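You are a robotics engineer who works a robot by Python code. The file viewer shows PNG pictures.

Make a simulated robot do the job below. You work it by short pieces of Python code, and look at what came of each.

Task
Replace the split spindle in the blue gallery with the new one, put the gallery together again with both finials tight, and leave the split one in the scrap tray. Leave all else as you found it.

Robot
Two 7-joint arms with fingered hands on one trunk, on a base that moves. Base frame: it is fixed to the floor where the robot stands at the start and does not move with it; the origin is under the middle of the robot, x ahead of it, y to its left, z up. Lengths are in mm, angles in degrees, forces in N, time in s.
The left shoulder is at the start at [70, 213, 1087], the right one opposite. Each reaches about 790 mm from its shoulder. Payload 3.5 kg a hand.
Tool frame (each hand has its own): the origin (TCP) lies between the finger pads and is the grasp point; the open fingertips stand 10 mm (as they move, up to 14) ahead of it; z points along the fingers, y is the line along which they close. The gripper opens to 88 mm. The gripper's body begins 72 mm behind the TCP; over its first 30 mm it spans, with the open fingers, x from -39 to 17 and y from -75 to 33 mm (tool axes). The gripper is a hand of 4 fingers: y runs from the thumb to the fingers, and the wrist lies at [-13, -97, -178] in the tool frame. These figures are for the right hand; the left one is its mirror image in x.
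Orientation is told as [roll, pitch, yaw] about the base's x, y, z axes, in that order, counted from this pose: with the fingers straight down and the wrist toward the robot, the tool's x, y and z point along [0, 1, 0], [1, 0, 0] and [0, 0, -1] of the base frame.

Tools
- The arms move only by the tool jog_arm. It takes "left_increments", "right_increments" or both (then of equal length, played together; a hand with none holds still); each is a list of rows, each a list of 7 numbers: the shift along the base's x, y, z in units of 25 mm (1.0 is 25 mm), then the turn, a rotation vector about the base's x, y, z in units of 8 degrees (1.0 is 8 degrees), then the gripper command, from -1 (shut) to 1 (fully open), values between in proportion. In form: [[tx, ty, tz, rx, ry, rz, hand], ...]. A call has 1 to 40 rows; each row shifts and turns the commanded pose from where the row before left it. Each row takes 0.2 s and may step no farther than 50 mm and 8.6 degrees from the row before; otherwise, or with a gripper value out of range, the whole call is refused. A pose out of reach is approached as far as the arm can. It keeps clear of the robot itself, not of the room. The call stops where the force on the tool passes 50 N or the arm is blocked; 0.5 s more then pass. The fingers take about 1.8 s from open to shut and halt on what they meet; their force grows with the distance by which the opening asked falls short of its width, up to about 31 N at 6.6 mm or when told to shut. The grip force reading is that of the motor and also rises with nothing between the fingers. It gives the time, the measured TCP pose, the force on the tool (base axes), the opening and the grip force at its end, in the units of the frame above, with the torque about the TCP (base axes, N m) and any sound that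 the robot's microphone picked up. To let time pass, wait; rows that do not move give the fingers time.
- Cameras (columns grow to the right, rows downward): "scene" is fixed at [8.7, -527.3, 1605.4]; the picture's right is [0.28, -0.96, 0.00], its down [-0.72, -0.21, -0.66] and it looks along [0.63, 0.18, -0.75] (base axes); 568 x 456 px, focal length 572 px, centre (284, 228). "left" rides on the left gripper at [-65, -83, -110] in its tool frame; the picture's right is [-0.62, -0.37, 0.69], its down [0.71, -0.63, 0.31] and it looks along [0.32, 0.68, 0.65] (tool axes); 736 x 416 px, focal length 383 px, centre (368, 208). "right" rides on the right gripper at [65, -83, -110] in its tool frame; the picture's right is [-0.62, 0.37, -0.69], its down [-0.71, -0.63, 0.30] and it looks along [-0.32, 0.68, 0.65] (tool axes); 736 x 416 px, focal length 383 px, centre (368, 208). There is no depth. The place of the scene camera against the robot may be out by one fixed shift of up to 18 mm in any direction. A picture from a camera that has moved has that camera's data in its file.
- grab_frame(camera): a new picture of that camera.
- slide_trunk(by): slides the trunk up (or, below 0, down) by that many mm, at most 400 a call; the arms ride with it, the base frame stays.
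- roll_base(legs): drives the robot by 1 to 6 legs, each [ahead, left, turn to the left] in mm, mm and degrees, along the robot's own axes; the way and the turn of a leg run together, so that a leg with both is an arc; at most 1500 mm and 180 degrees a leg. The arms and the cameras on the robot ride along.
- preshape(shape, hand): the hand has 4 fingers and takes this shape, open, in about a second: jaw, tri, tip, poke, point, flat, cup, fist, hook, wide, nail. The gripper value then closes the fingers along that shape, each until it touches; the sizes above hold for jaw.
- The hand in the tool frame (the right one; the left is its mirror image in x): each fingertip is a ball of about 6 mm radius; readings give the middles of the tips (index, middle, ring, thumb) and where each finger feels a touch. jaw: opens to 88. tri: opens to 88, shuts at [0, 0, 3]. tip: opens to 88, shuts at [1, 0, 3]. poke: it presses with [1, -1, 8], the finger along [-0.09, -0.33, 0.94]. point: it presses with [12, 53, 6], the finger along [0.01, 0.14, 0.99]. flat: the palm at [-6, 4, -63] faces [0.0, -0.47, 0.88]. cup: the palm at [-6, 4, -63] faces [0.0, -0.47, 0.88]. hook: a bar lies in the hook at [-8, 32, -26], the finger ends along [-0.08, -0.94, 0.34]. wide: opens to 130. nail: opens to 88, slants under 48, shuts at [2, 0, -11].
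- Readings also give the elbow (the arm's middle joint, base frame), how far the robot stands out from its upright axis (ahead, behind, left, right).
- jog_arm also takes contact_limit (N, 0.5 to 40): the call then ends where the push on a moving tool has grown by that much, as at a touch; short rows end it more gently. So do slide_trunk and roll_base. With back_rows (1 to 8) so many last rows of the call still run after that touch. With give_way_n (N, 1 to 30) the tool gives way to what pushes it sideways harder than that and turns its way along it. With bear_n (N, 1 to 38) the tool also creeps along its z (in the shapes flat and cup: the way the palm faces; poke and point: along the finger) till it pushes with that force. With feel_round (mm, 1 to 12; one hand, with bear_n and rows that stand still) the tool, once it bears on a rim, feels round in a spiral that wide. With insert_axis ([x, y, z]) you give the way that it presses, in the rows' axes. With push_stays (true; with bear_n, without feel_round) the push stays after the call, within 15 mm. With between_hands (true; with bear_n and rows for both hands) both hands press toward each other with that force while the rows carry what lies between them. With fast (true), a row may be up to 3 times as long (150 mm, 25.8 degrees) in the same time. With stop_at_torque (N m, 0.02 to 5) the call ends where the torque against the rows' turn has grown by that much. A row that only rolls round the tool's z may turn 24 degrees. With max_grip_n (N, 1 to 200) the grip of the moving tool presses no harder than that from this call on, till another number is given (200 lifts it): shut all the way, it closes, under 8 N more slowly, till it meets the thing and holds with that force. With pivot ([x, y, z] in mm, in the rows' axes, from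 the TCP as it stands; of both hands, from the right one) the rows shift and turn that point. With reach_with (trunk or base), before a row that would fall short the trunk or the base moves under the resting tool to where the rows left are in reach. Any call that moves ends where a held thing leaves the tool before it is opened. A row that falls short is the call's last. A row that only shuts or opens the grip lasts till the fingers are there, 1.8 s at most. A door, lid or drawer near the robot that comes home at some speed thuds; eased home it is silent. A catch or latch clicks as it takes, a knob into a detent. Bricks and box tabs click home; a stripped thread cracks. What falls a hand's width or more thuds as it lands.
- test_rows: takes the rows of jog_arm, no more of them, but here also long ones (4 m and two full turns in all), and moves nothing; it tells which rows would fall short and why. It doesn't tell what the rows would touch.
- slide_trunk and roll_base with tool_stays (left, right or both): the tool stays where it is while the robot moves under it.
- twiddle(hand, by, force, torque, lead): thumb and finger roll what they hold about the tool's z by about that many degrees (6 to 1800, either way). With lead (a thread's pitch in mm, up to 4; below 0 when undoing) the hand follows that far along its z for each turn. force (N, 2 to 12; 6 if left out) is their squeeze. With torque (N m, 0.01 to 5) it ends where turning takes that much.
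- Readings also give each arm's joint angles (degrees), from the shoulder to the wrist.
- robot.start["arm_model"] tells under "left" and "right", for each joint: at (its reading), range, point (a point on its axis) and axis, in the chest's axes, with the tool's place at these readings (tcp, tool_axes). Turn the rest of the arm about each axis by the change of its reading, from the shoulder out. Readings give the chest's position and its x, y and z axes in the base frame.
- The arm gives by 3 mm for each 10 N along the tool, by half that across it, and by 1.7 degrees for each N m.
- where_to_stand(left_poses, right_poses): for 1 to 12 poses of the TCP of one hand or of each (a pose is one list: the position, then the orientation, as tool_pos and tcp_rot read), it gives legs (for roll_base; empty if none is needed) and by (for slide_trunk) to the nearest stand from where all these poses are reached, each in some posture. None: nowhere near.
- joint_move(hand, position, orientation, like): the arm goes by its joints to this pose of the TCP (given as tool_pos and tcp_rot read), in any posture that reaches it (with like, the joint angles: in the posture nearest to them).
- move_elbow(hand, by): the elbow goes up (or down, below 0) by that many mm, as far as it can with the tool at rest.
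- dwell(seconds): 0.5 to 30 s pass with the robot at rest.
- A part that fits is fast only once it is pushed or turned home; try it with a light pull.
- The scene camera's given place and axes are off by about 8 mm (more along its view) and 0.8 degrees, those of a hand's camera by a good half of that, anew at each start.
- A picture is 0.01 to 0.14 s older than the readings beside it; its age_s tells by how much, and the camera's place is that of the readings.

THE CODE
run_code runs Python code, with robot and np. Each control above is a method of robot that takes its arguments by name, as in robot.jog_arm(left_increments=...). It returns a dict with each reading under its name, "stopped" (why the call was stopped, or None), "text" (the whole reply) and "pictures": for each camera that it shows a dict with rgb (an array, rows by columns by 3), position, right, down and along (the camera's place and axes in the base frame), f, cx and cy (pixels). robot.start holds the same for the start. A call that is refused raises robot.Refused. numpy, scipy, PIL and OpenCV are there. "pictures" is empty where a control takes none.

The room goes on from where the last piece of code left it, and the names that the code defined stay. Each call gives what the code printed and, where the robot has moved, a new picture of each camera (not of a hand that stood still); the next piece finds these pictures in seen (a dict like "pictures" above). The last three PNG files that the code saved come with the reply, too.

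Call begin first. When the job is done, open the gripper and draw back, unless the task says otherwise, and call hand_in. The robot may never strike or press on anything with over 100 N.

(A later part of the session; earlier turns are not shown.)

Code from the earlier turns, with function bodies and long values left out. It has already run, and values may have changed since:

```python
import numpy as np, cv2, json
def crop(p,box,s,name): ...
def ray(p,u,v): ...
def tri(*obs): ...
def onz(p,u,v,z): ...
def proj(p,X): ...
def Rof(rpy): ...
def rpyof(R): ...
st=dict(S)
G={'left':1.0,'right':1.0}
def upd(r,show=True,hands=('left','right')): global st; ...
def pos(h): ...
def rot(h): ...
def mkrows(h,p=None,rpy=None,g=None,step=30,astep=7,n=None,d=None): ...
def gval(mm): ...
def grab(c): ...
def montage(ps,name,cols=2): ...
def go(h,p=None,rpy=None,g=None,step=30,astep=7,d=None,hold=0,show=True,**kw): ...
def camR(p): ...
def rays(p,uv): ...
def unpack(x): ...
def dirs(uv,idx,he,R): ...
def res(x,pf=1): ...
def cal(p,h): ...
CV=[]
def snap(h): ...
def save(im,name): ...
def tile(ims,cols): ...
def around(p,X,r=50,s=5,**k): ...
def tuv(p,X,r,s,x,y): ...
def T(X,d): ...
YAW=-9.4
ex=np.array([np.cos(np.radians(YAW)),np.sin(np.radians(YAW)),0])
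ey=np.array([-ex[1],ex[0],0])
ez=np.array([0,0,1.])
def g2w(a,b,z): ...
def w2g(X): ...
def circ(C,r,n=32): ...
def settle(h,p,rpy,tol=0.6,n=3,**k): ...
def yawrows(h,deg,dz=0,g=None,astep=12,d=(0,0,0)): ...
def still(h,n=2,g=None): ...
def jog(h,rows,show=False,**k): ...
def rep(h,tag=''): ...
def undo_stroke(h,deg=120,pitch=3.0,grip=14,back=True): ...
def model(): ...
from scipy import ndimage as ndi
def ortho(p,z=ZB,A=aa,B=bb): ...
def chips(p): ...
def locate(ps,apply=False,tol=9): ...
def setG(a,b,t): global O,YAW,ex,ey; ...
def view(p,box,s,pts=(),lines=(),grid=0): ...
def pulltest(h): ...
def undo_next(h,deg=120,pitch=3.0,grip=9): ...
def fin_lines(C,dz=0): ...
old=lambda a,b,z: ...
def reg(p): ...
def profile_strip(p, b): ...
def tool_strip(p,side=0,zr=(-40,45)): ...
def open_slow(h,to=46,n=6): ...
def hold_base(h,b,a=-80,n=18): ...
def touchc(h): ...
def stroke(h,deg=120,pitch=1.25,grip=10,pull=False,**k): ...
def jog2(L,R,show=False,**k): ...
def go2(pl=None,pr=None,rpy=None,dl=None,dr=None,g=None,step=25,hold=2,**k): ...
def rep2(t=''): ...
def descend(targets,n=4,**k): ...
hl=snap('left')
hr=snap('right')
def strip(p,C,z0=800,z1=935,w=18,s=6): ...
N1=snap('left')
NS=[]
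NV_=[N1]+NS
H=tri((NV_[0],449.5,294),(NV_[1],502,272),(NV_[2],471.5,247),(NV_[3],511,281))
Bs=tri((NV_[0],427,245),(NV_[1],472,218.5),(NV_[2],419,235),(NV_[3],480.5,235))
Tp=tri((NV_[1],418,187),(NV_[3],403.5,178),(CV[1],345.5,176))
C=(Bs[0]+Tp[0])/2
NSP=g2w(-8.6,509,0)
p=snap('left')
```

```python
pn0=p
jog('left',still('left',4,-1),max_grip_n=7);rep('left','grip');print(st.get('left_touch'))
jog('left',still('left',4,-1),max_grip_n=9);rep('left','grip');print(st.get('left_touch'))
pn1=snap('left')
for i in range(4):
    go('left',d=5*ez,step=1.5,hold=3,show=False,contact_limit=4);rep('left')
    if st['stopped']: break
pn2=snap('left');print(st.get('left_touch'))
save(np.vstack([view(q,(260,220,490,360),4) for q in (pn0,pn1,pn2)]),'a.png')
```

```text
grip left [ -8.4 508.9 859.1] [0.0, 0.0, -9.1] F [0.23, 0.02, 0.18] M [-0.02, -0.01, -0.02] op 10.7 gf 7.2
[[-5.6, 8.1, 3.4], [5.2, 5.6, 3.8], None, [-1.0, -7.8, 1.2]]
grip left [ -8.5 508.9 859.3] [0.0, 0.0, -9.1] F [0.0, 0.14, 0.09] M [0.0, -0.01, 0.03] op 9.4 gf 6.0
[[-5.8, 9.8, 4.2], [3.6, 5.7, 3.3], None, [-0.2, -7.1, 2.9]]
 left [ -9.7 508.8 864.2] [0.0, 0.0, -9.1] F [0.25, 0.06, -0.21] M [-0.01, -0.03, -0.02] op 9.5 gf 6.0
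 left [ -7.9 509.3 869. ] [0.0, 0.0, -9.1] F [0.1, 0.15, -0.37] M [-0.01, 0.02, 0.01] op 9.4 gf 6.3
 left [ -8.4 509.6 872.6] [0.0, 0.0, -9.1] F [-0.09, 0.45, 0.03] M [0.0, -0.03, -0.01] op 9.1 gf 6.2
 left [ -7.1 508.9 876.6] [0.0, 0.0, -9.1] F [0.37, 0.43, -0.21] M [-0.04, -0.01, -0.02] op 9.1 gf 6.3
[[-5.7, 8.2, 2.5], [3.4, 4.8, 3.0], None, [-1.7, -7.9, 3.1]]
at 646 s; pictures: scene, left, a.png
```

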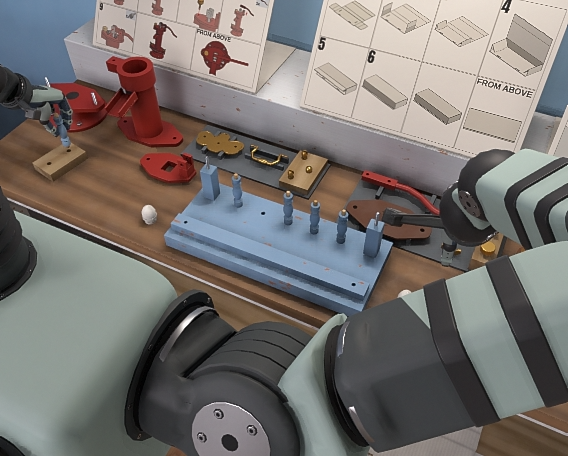

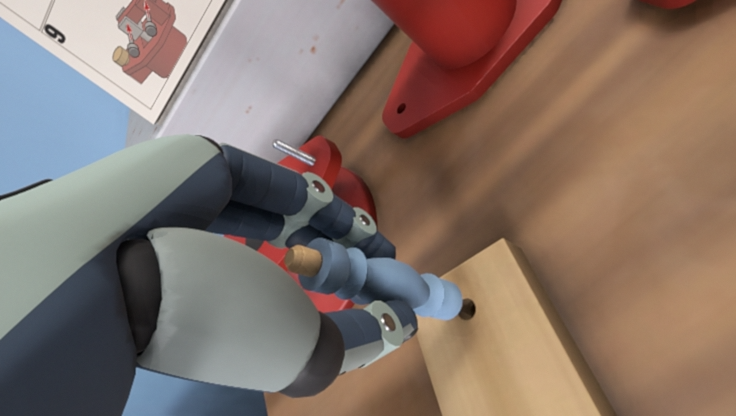

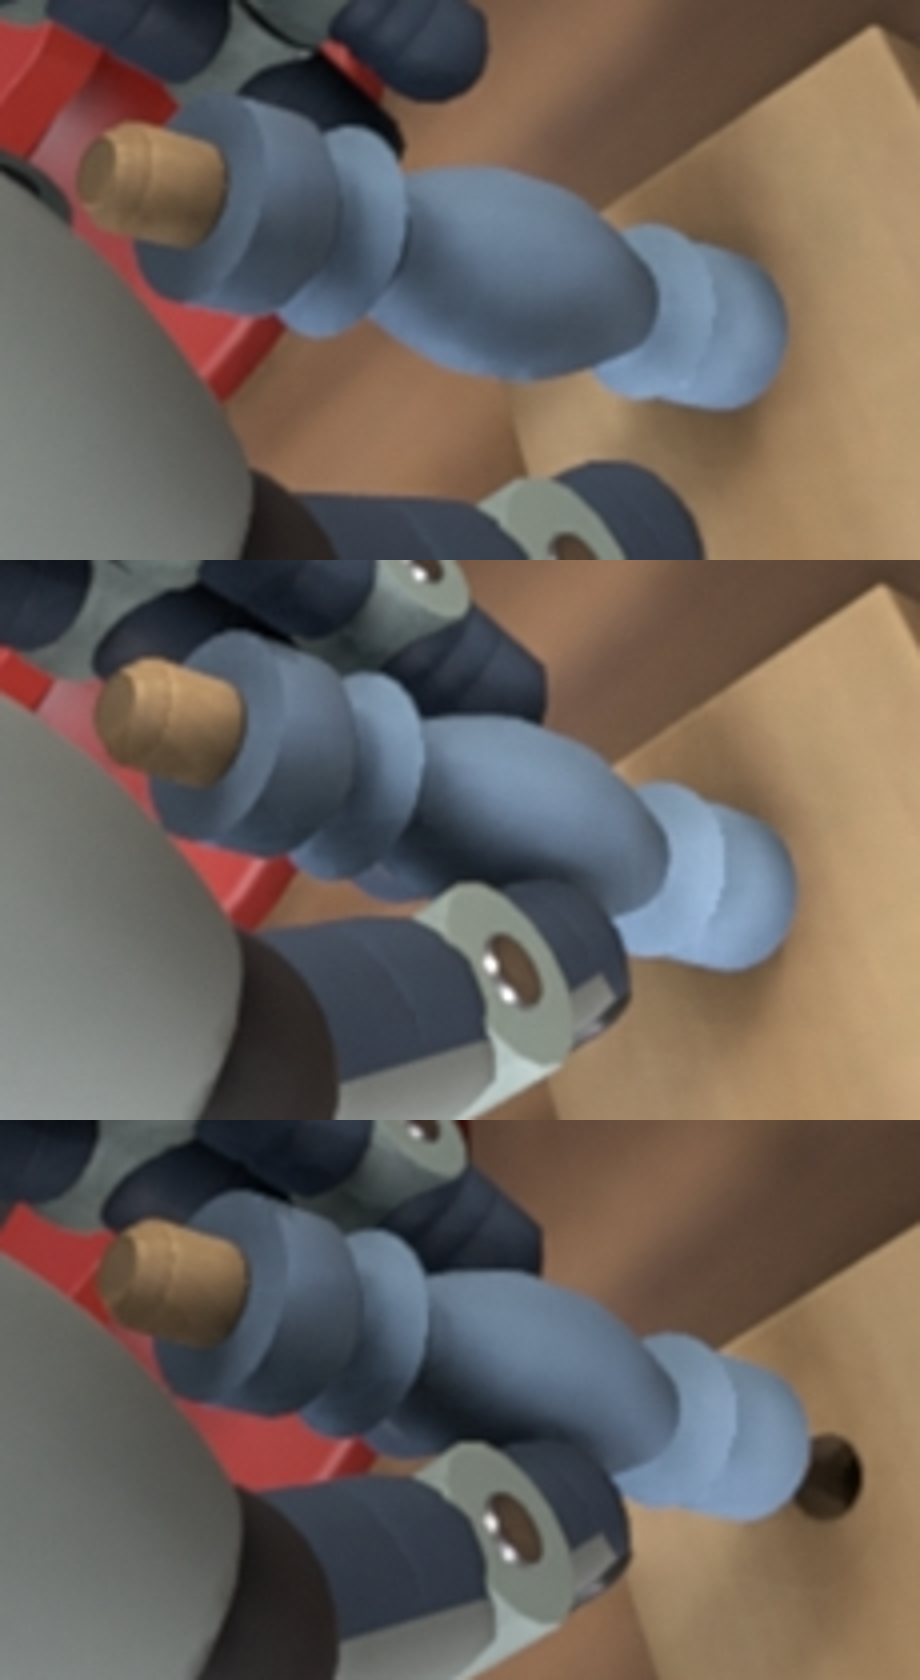

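```python
go('left',d=[0,0,60],step=10,show=False,contact_limit=4)
go('left',g2w(-60,500,1000),(0,0,YAW),step=15,show=False)
go('left',g2w(-60,100,1000),(0,0,YAW),step=20,show=False)
go('left',g2w(0,52,990),(0,0,YAW-20),step=15,hold=2,show=False);rep('left');print(st.get('left_touch'))
descend({'left':g2w(0,52,888)},n=4,contact_limit=2.5);rep('left')
pl=snap('left');locate(pl)
r=robot.test_rows(right_increments=mkrows('right',g2w(-75,-120,935),(0,-25,YAW+55)));print(r['text'])
save(view(pl,(260,200,520,380),4,lines=[circ(g2w(0,52,828.5),4.3)]),'a.png')
```

```text
left [ -0.   55.9 989.3] [0.0, 0.1, -29.0] F [0.15, -0.1, -0.13] M [0.02, 0.01, 0.02] op 7.1 gf 9.2
[[-6.1, 9.1, 3.7], [2.7, 4.6, 3.0], None, [-2.1, -7.1, 3.9]]
left estimated at [  0.2  51.9 888.2]
 left [  1.1  51.6 889.1] [0.0, 0.2, -29.0] F [0.04, 0.11, -0.24] M [-0.01, -0.02, 0.03] op 7.0 gf 8.8
gallery shift a,b,deg [ 0.262 -0.697 -0.225] n 2 res 0.01
every row is in reach
right fingertips at the last pose, as now bent (base frame): [[590.0, -399.0, 942.0], [600.0, -408.0, 941.0], [577.0, -453.0, 975.0], [565.0, -435.0, 923.0]]
at 664 s; pictures: scene, left, a.png
```

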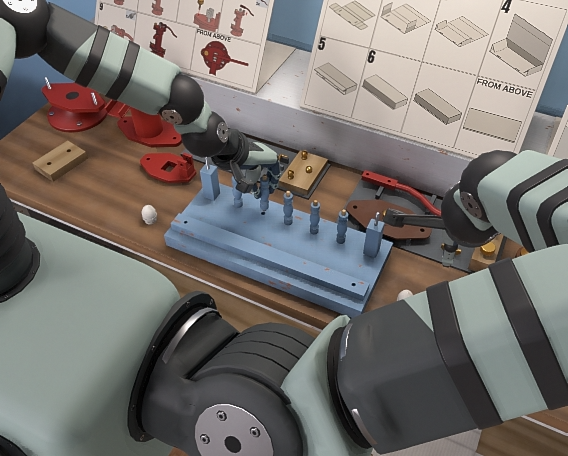

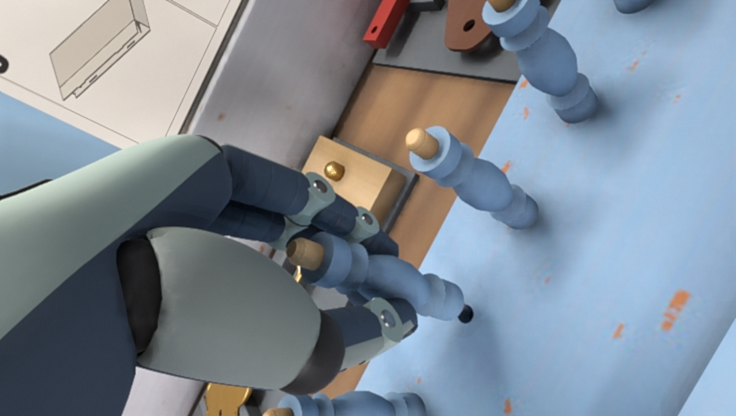

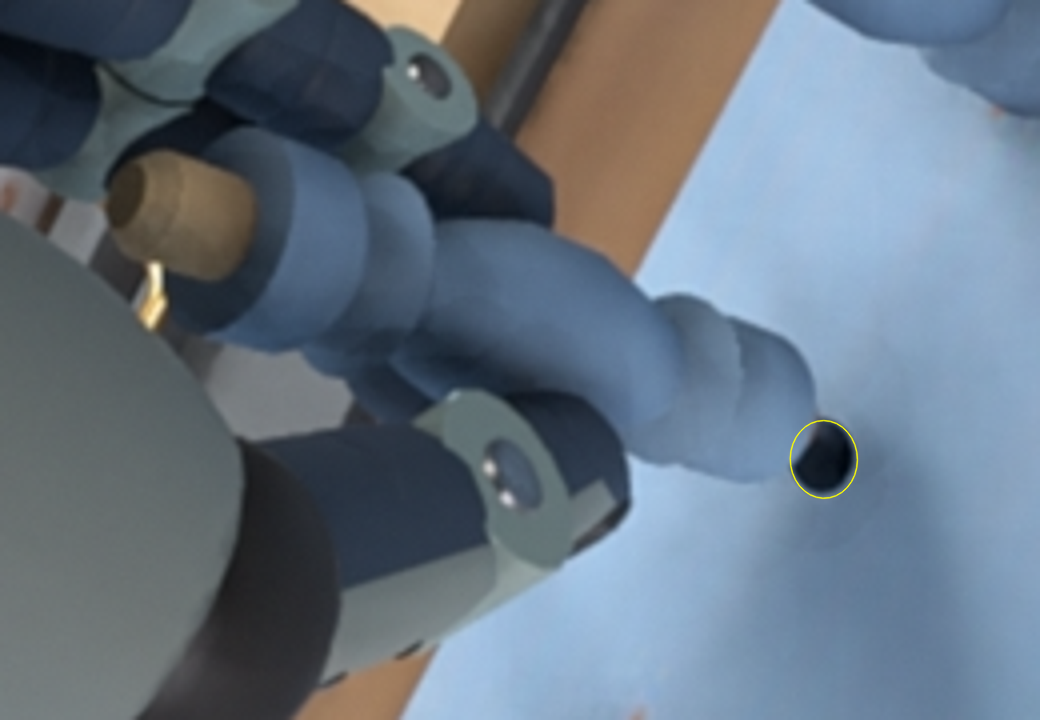

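```python
go('left',d=[0,0,0],rpy=(0,0,YAW-40),astep=4,hold=2,show=False)
go('right',g2w(-100,-130,990),(0,-20,YAW+45),show=False)
go('right',g2w(-75,-55,915),(0,-40,YAW+55),step=15,hold=2,show=False,contact_limit=5);rep2();print(st.get('left_touch'))
pl=snap('left');pr=snap('right');locate(pl);locate(pr)
C=g2w(0,52,0)
save(np.hstack([strip(q,C,815,940,20,8) for q in (pl,pr)]),'a.png')
```

```text
left [  2.   52.9 888.5] [0.0, -0.4, -49.0] F [0.26, -0.03, -0.39] M [0.0, -0.02, 0.01] op 7.0 gf 9.1
 right [-75.6 -53.8 915.3] [0.0, -40.3, 46.2] F [-0.02, -0.06, 0.04] M [-0.01, -0.02, 0.03] op 35.2 gf 0.0
[[-6.7, 9.1, 4.8], [2.9, 4.6, 2.7], None, [-2.2, -7.7, 3.4]]
gallery shift a,b,deg [ 0.421 -1.092  0.013] n 6 res 0.04
gallery shift a,b,deg [ 0.203 -0.177 -0.145] n 4 res 0.07
at 673 s; pictures: scene, right, left, a.png
```

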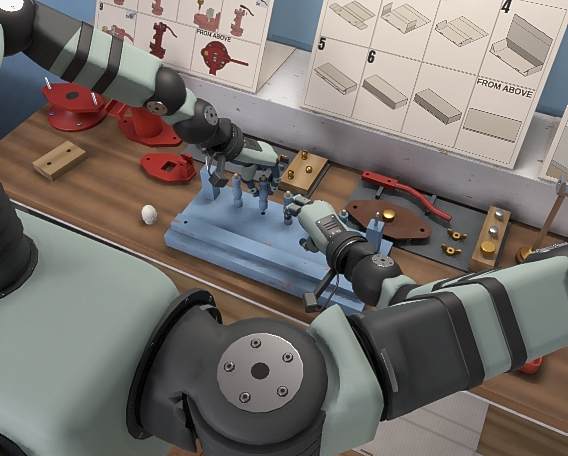

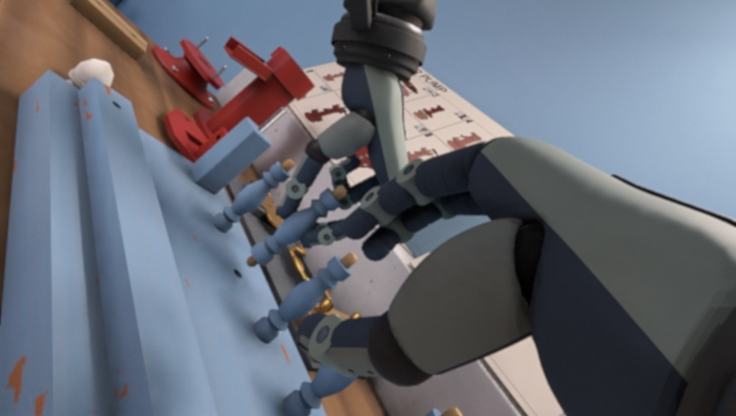

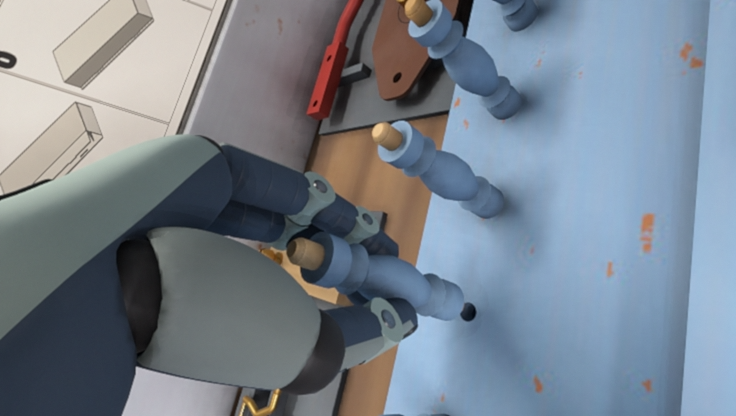

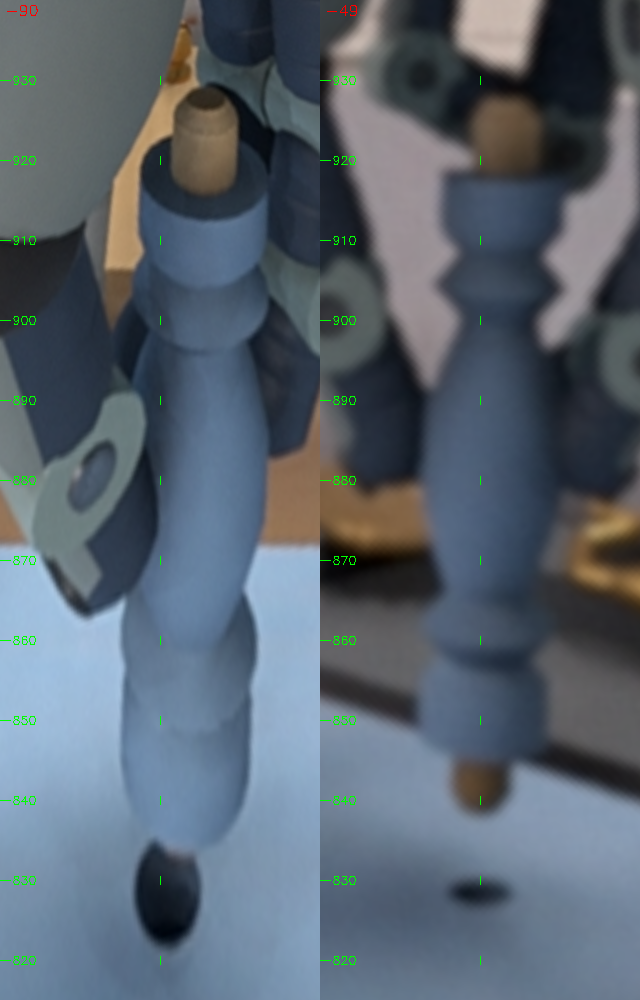

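```python
def nudge(h,da=0,db=0,dz=0,w=(0,0,0),n=2,hold=2,**k):
    d=(da*ex+db*ey+dz*ez)/n/25;rv=np.degrees(w[0]*ex+w[1]*ey+w[2]*ez)/n/8
    return jog(h,[[*d,*rv,G[h]]]*n+still(h,hold),**k)
nudge('left',1.15,3.55,-6,(-0.033,-0.021,0),n=4);rep('left')
pl=snap('left');pr=snap('right')
save(np.hstack([strip(q,C,815,940,20,8) for q in (pl,pr)]),'a.png')
```

```text
left [  1.6  56.9 882.1] [-0.6, -2.5, -48.8] F [0.02, -0.06, -0.34] M [0.0, 0.02, 0.0] op 7.0 gf 9.1
at 674 s; pictures: scene, left, a.png
```

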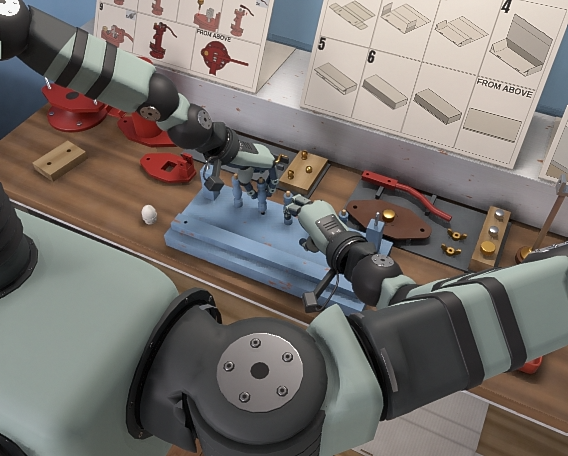

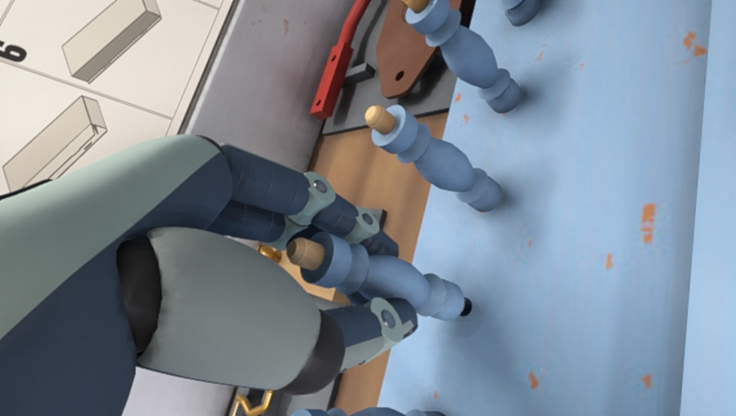

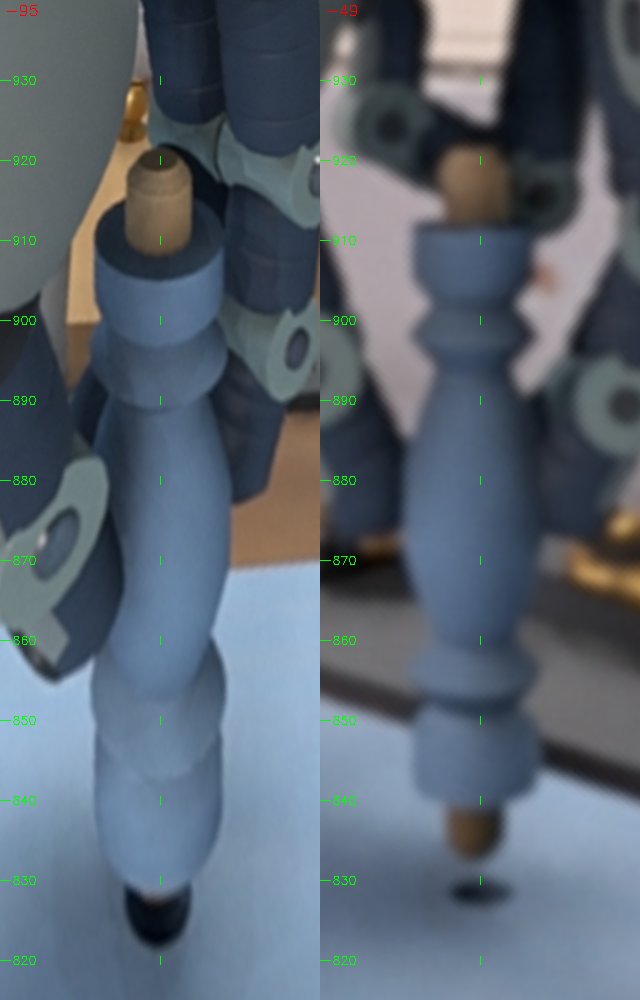

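```python
nudge('left',1.2,-0.1,-2)
pl=snap('left');pr=snap('right');ims=[strip(q,C,815,940,20,8) for q in (pl,pr)]
nudge('left',0,0,-6,n=8,contact_limit=1.5);rep('left')
pl=snap('left');pr=snap('right');ims+=[strip(q,C,815,940,20,8) for q in (pl,pr)]
save(np.hstack(ims),'a.png')
```

```text
left [  3.2  57.5 873.7] [-0.6, -2.5, -48.9] F [0.15, -0.25, 0.22] M [-0.01, -0.01, -0.03] op 7.0 gf 9.3
at 677 s; pictures: scene, left, a.png
```

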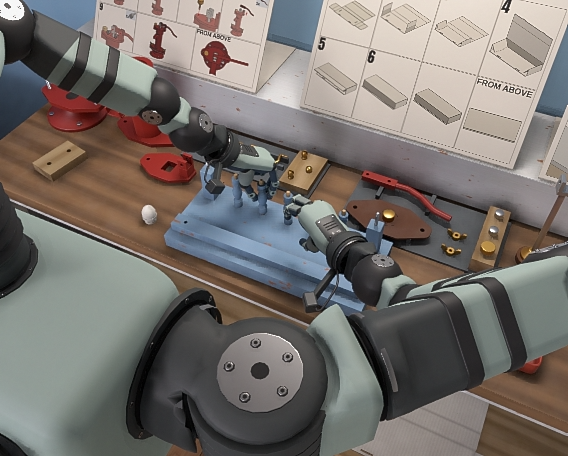

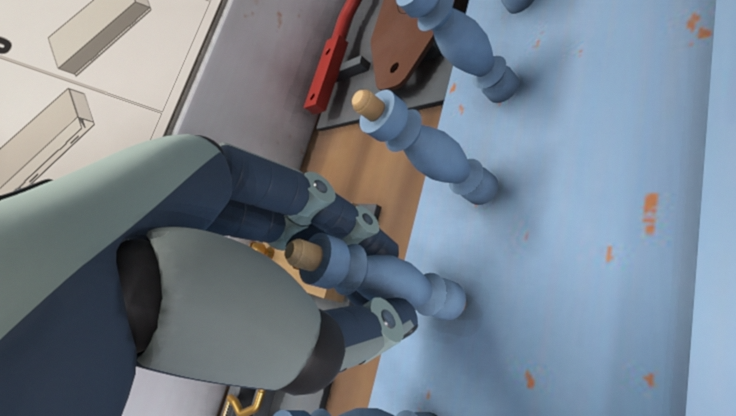

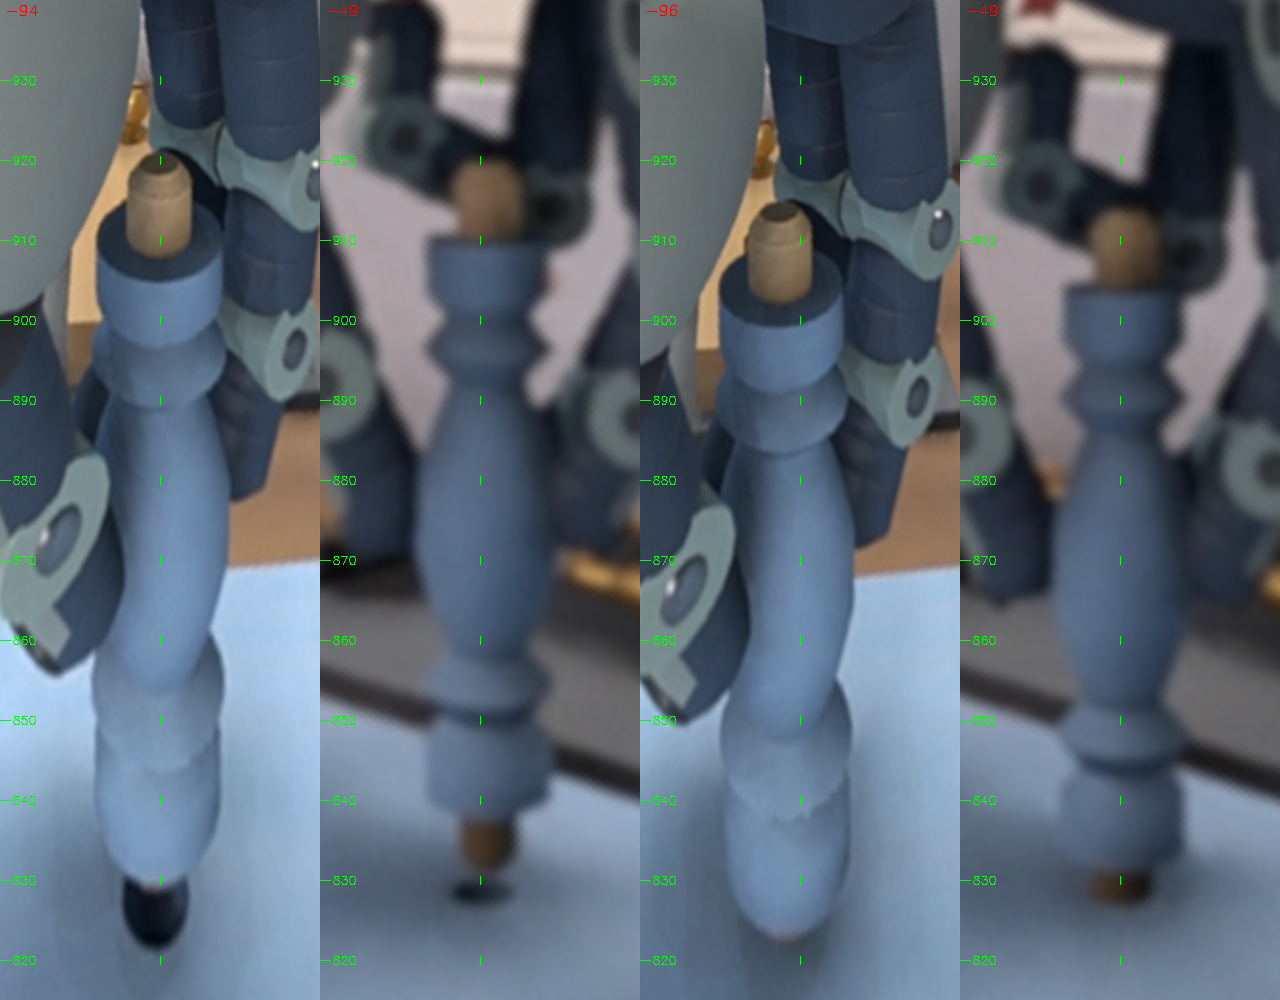

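```python
nudge('left',-0.3,-0.3,-8,n=12,contact_limit=2.5)
jog('left',still('left',3));rep('left')
pl=snap('left');pr=snap('right');ims=[strip(q,C,815,940,20,8) for q in (pl,pr)]+[strip(pr,g2w(0,b,0),815,940,20,8) for b in (104,0)]
save(np.hstack(ims),'a.png')
```

```text
!! stopped stopped in row 13 (left hand): the force on the tool changed by as much as was asked; the commanded pose now lies on the row's line, as far along as the tool got
 left [  1.9  56.6 866.9] [-0.6, -2.7, -49.0] F [0.41, 0.28, 0.41] M [0.0, 0.02, -0.02] op 7.0 gf 9.1
at 681 s; pictures: scene, left, a.png
```

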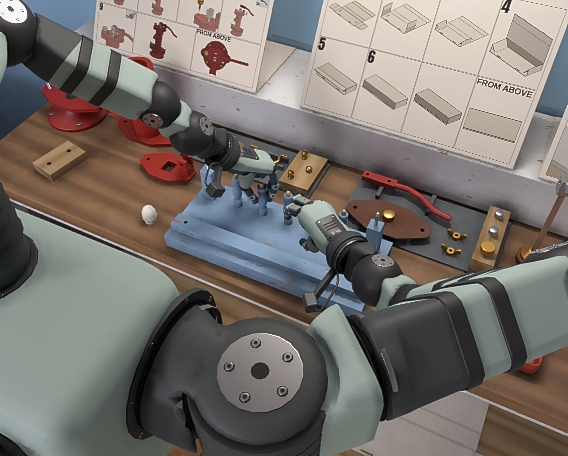

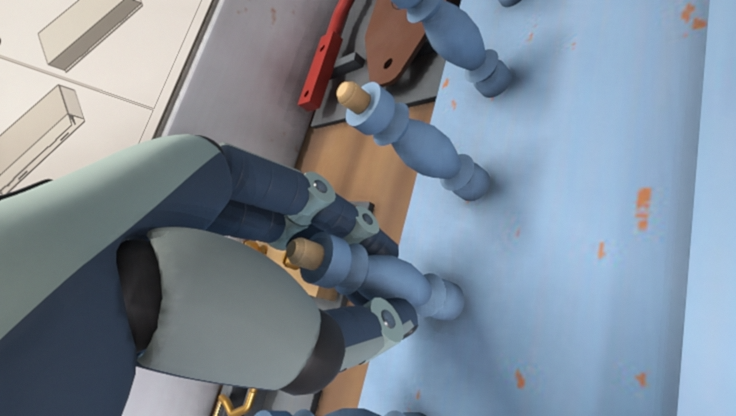

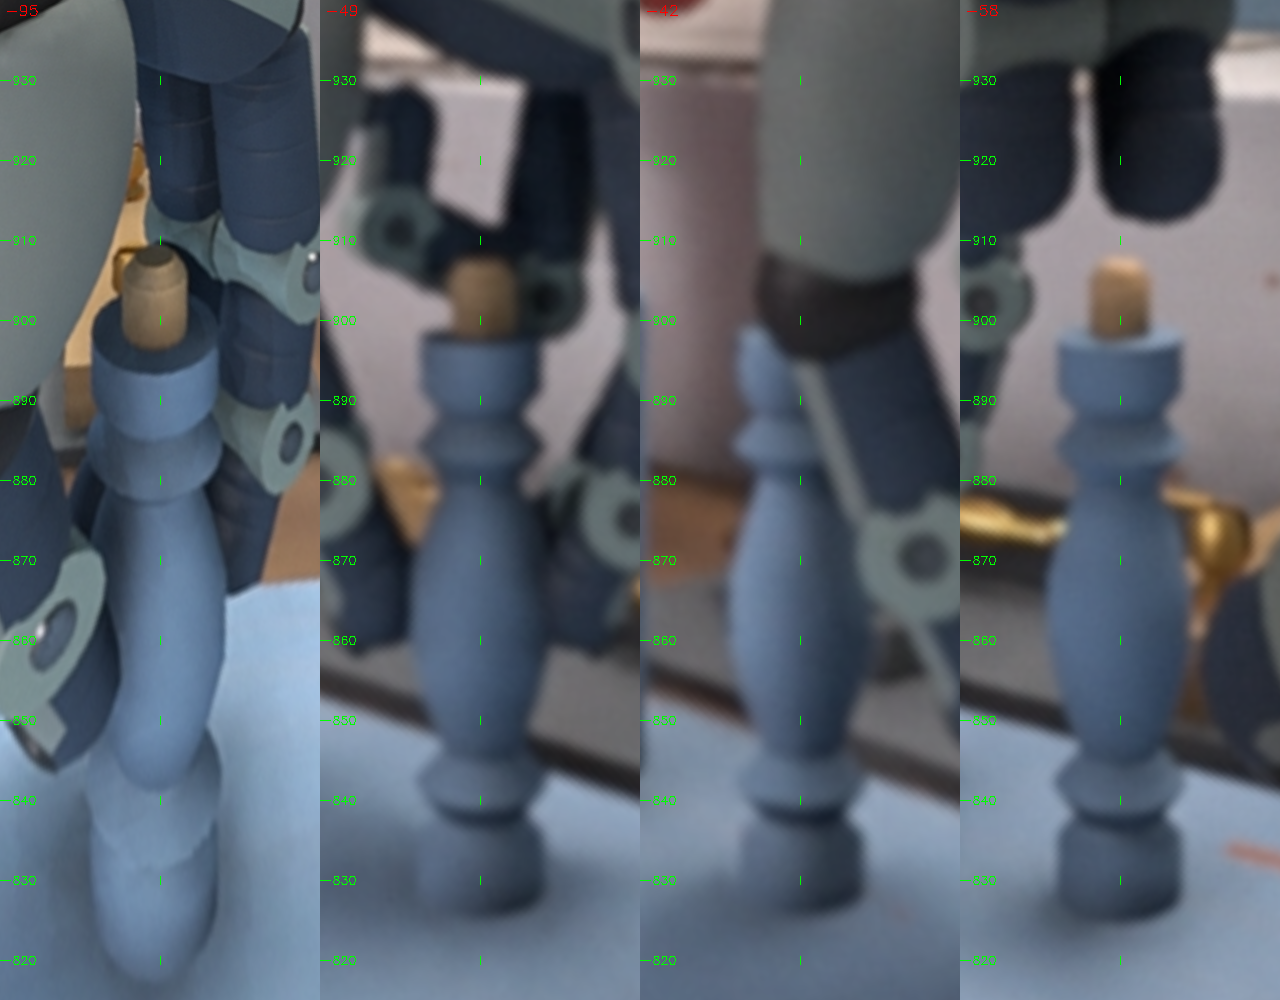

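```python
open_slow('left',to=36,n=8);rep('left')
go('left',d=[0,0,70],step=7,hold=2,show=False,contact_limit=3)
go('left',g2w(-70,130,975),(0,0,YAW-25),hold=2,show=False)
pl=reg(snap('left'));pr=reg(snap('right'))
save(np.vstack([np.hstack([strip(q,g2w(0,b,0),815,935,18,5) for b in (161,104,52,0,-52,-104)]) for q in (pl,pr)]),'a.png')
```

```text
left [  1.7  55.7 865.9] [-0.6, -2.7, -49.0] F [0.04, -0.04, 0.06] M [0.01, 0.01, 0.01] op 36.1 gf 0.1
gallery shift a,b,deg [ 0.447 -1.167 -0.004] n 7 res 0.03
gallery shift a,b,deg [ 0.273 -0.129 -0.131] n 4 res 0.03
at 691 s; pictures: scene, left, a.png
```

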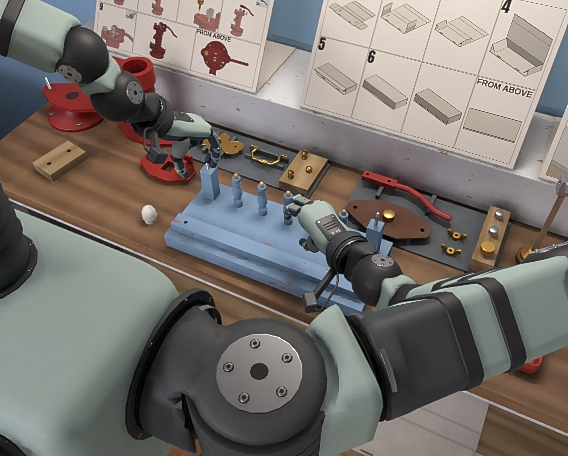

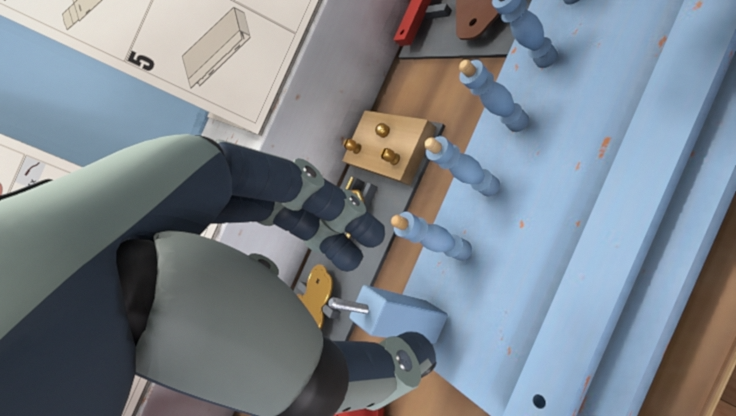

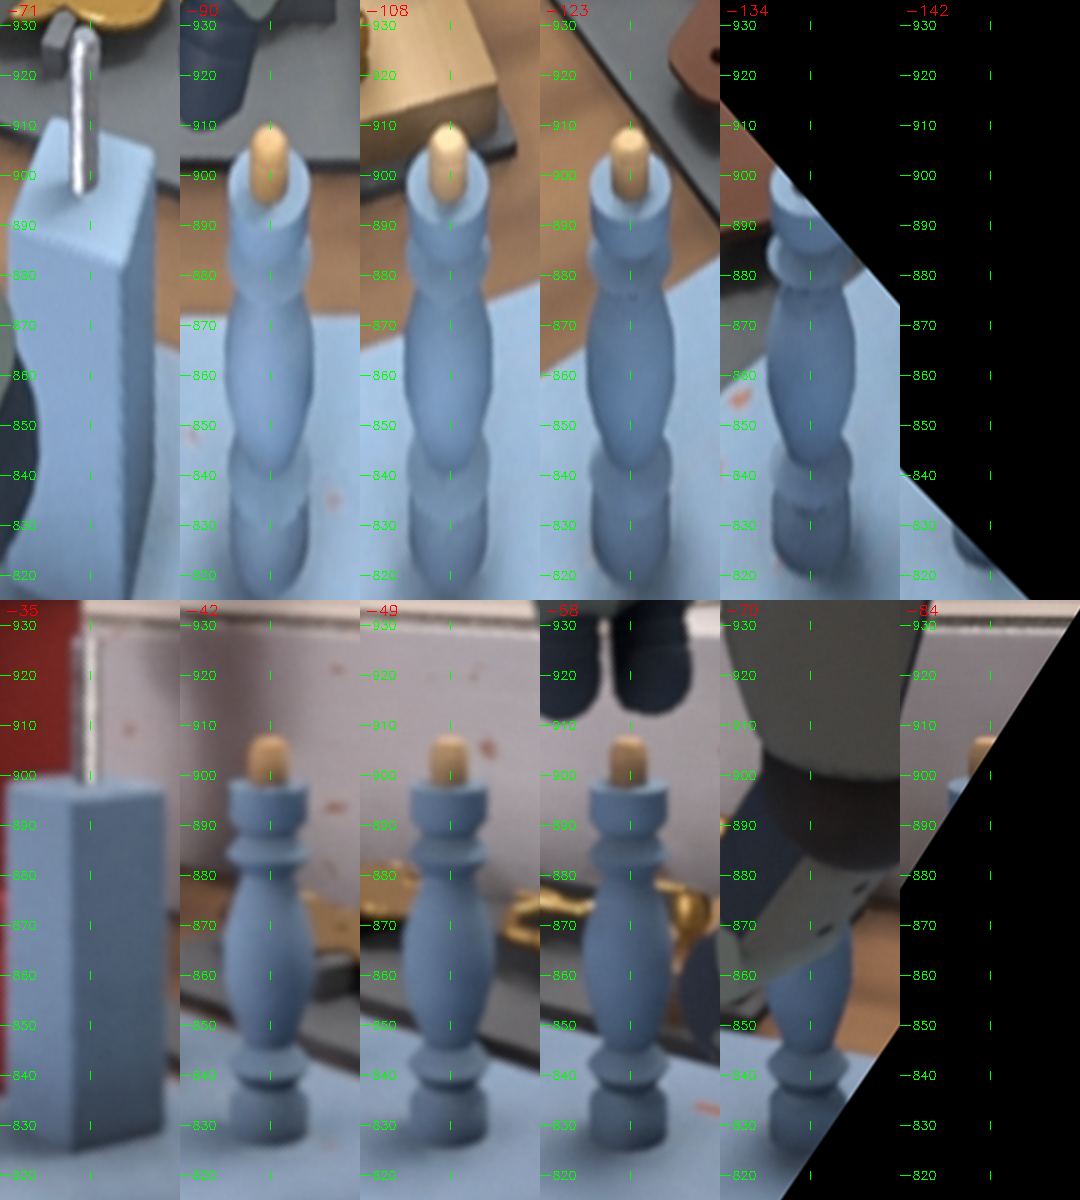

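```python
def darkspot(p,guess,z,r=7):
    A=np.arange(-r,r,.1)+guess[0];B=np.arange(-r,r,.1)+guess[1]
    im=ortho(p,z,A,B).astype(float).mean(2);bg=np.percentile(im,80);lo=np.percentile(im,3)
    m=im<(bg*0.6+lo*0.4);lab,n=ndi.label(m)
    k=np.argmax(ndi.sum(m,lab,range(1,n+1)))+1;m=ndi.binary_fill_holes(lab==k);c=ndi.center_of_mass(m)
    return np.array([A[0]+c[0]*.1,B[0]+c[1]*.1,2*np.sqrt(m.sum()*.01/np.pi)])
print('left hole',darkspot(pl,(-90,162),844.5))
go('right',g2w(-110,-130,975),(0,-20,YAW+30),show=False)
go2(g2w(-90,130,950),g2w(-90,-130,950),(0,0,YAW),g=gval(48))
for i in range(2):
    ql=snap('left');qr=snap('right')
    print('L',darkspot(reg(ql),(-90,162),844.5),'R',darkspot(reg(qr),(-90,-162),844.5))
    go2(dl=-12*ez,dr=-12*ez)
rep2()
```

```text
left hole [-92.363 161.996   6.845]
gallery shift a,b,deg [ 1.303 -0.004 -0.143] n 6 res 0.09
gallery shift a,b,deg [-1.114  1.24   0.   ] n 5 res 0.09
L [-92.87  162.089   6.882] R [ -91.938 -161.929    6.746]
gallery shift a,b,deg [ 0.461 -0.157 -0.088] n 6 res 0.04
gallery shift a,b,deg [ 0.411 -0.259 -0.039] n 4 res 0.06
L [-92.646 161.733   6.869] R [ -91.735 -161.715    6.699]
 left [-90.5 130.2 927.2] [0.1, -0.2, -9.2] F [0.19, -0.08, 0.2] M [0.01, 0.0, -0.02] op 46.5 gf 0.0
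 right [ -90.3 -130.7  927. ] [-0.2, -0.3, -8.9] F [0.21, -0.03, -0.04] M [0.02, -0.01, -0.02] op 45.7 gf 0.1
at 696 s; pictures: scene, right, left
```

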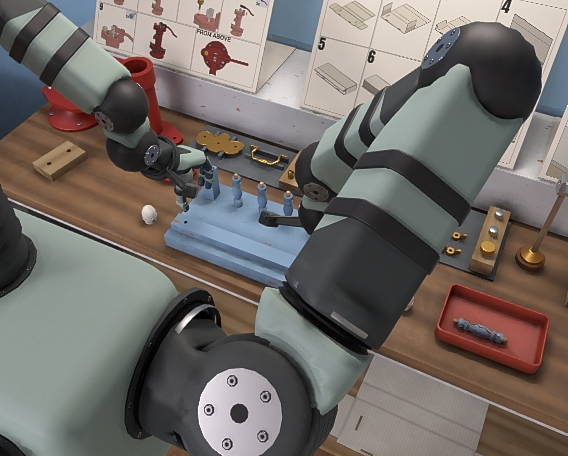

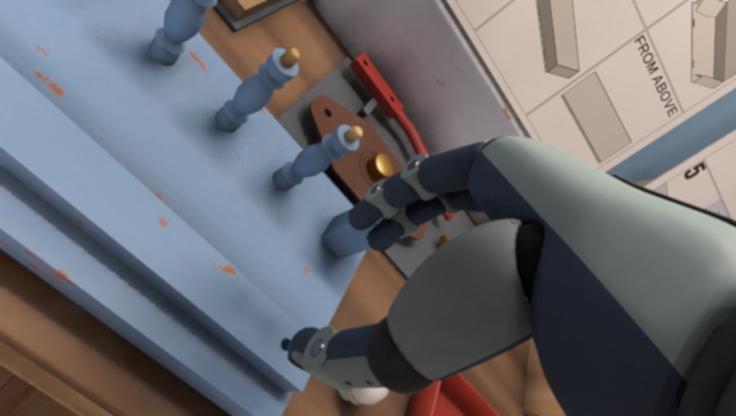

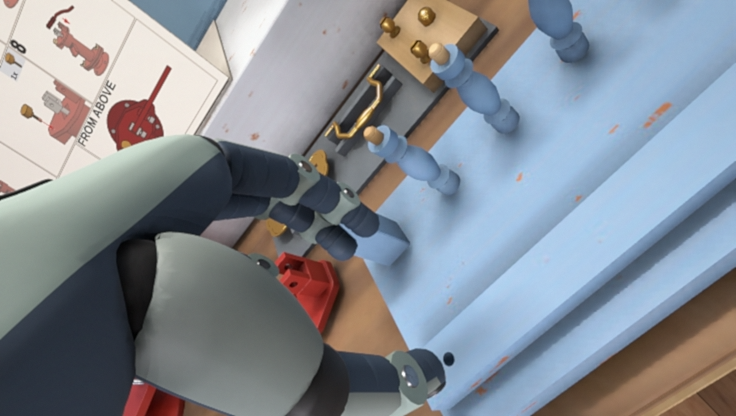

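```python
descend({'left':g2w(-91.7,130,840.7),'right':g2w(-91.3,-130,840.7)},n=5,contact_limit=4);rep2()
G['left']=G['right']=-1
jog2(still('left',5),still('right',5),max_grip_n=12);rep2('grip');print(st.get('left_touch'),st.get('right_touch'))
gl2=snap('left');gr2=snap('right')
go2(dl=15*ez,dr=15*ez,step=4,hold=3,contact_limit=5);rep2()
ql=snap('left');qr=snap('right')
save(np.vstack([np.hstack([hl['rgb'],ql['rgb']]),np.hstack([hr['rgb'],qr['rgb']])]),'a.png')
```

```text
left estimated at [-91.7 130.  840.6]
right estimated at [ -91.5 -130.1  840.8]
 left [-91.9 129.8 840.4] [0.1, -0.1, -9.2] F [-0.19, 0.03, 0.06] M [0.02, -0.05, 0.01] op 46.5 gf 0.1
 right [ -92.4 -130.5  841. ] [-0.2, -0.3, -8.9] F [0.28, -0.02, 0.14] M [0.01, 0.0, 0.0] op 45.7 gf 0.1
grip left [-91.8 129.4 840.5] [0.1, -0.2, -9.1] F [0.07, -0.01, -0.04] M [0.0, 0.02, 0.02] op 23.8 gf 12.4
grip right [ -92.6 -130.6  841.1] [-0.2, -0.3, -8.9] F [-0.13, 0.0, 0.13] M [-0.02, -0.01, 0.05] op 23.0 gf 12.1
[[-6.8, 13.1, 2.9], [7.0, 12.6, 2.3], None, [0.3, -14.0, 2.3]] [[6.8, 11.7, 2.7], [-6.9, 12.0, 4.1], None, [0.1, -15.9, 2.3]]
 left [-91.  130.4 855.7] [0.1, -0.1, -9.1] F [-0.06, -0.3, -0.68] M [-0.02, -0.02, 0.03] op 23.3 gf 12.3
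 right [ -91.8 -129.9  856.1] [-0.2, -0.3, -8.9] F [0.02, 0.33, -0.49] M [-0.03, -0.04, 0.0] op 23.0 gf 11.7
at 706 s; pictures: scene, right, left, a.png
```

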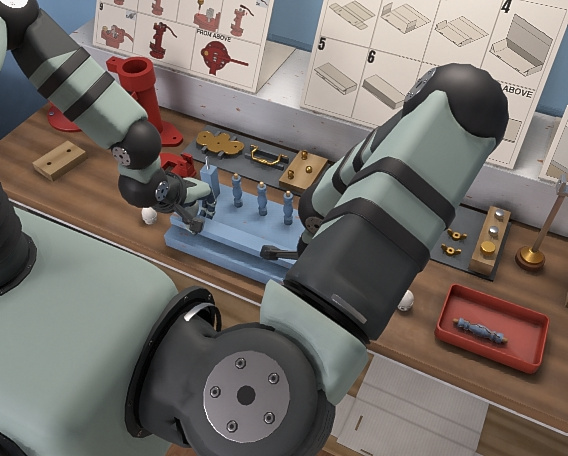

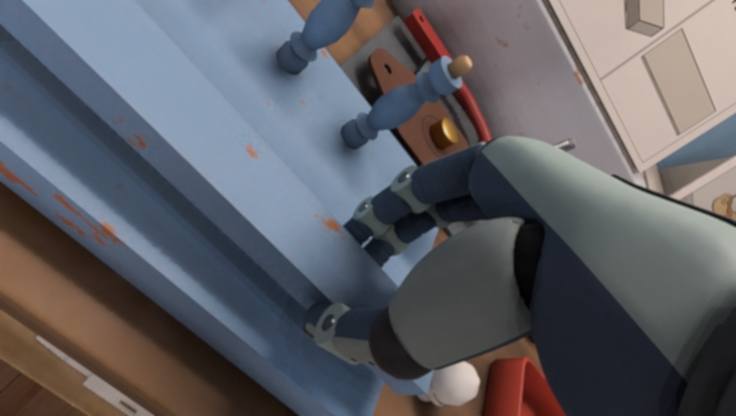

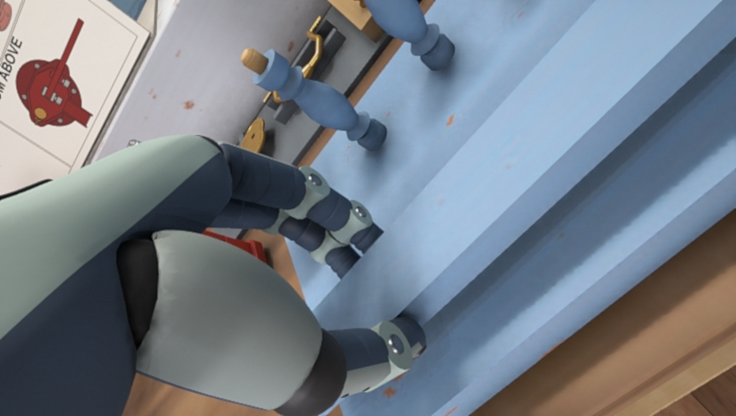

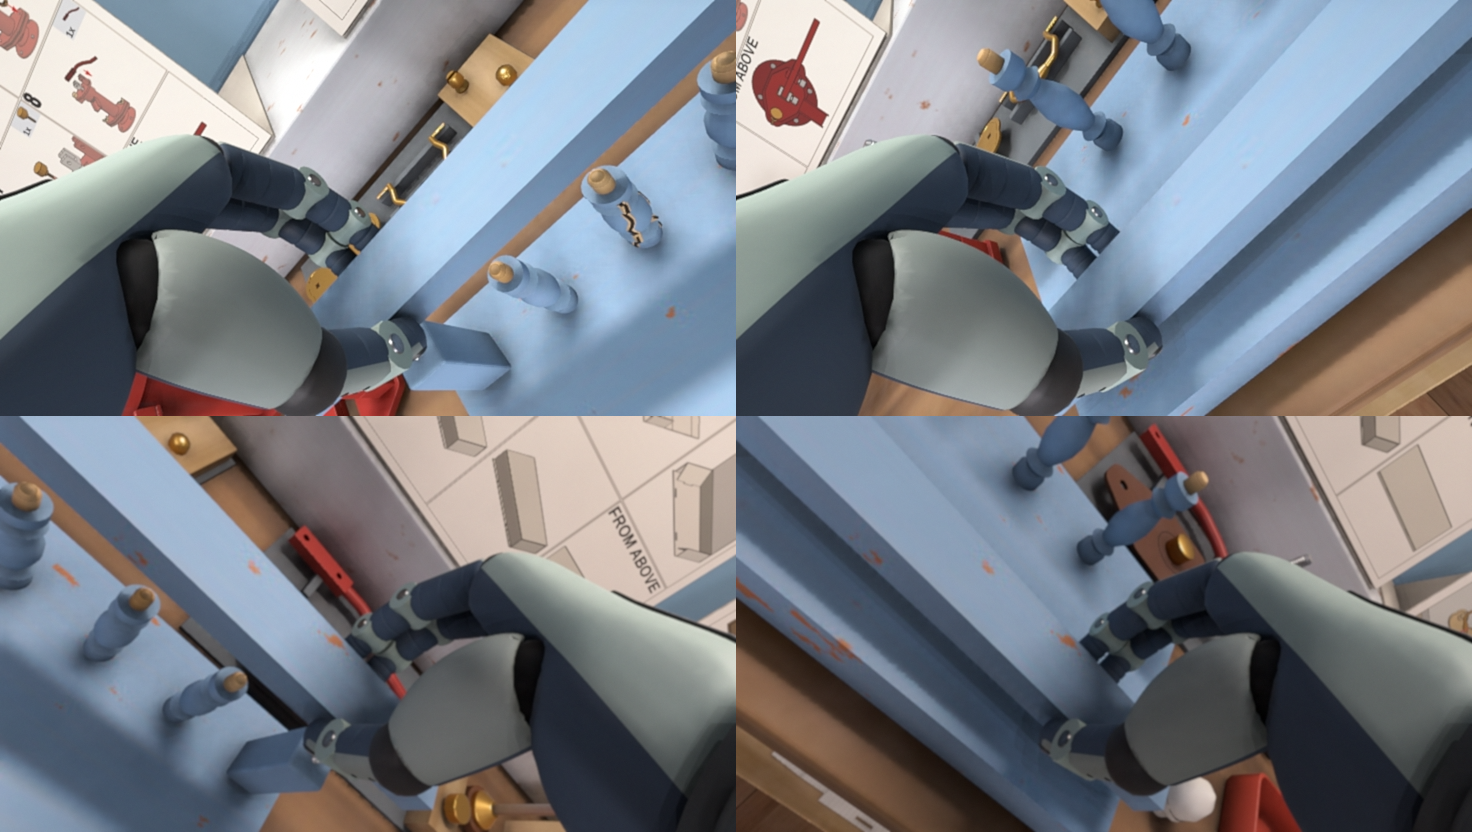

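```python
go2(dl=101.5*ez,dr=101.5*ez,step=12,hold=2)
go2(dl=92.5*ex,dr=91.8*ex,step=12,hold=3);rep2()
ql=snap('left');qr=snap('right')
def tenon(p,b,z=908):
    A=np.arange(-12,12,.1);B=np.arange(-12,12,.1)+b
    im=ortho(p,z,A,B);return im[::-1,::-1]
def railplot(ps,bs,z):
    A=np.arange(-40,40,.2);B=np.arange(bs[0],bs[1],.2)
    return np.vstack([ortho(p,z,A,B)[::-1,::-1] for p in ps])
blend=lambda a,b:np.dstack([cv2.cvtColor(a['rgb'],cv2.COLOR_RGB2GRAY)]+[cv2.cvtColor(b['rgb'],cv2.COLOR_RGB2GRAY)]*2)
save(view({'rgb':blend(hl,ql),'position':0,'along':0},(336,0,736,416),3),'a.png')
save(view({'rgb':blend(hr,qr),'position':0,'along':0},(0,0,440,416),3),'b.png')
```

```text
left [  1.6 129.3 957.3] [0.1, -0.2, -9.2] F [-0.08, -1.6, -0.33] M [-0.03, -0.06, -0.03] op 23.5 gf 12.1
 right [   0.2 -131.6  958. ] [-0.2, -0.3, -8.9] F [0.14, 1.09, -0.71] M [0.0, 0.01, -0.01] op 22.1 gf 12.1
at 711 s; pictures: scene, right, left, a.png, b.png
```

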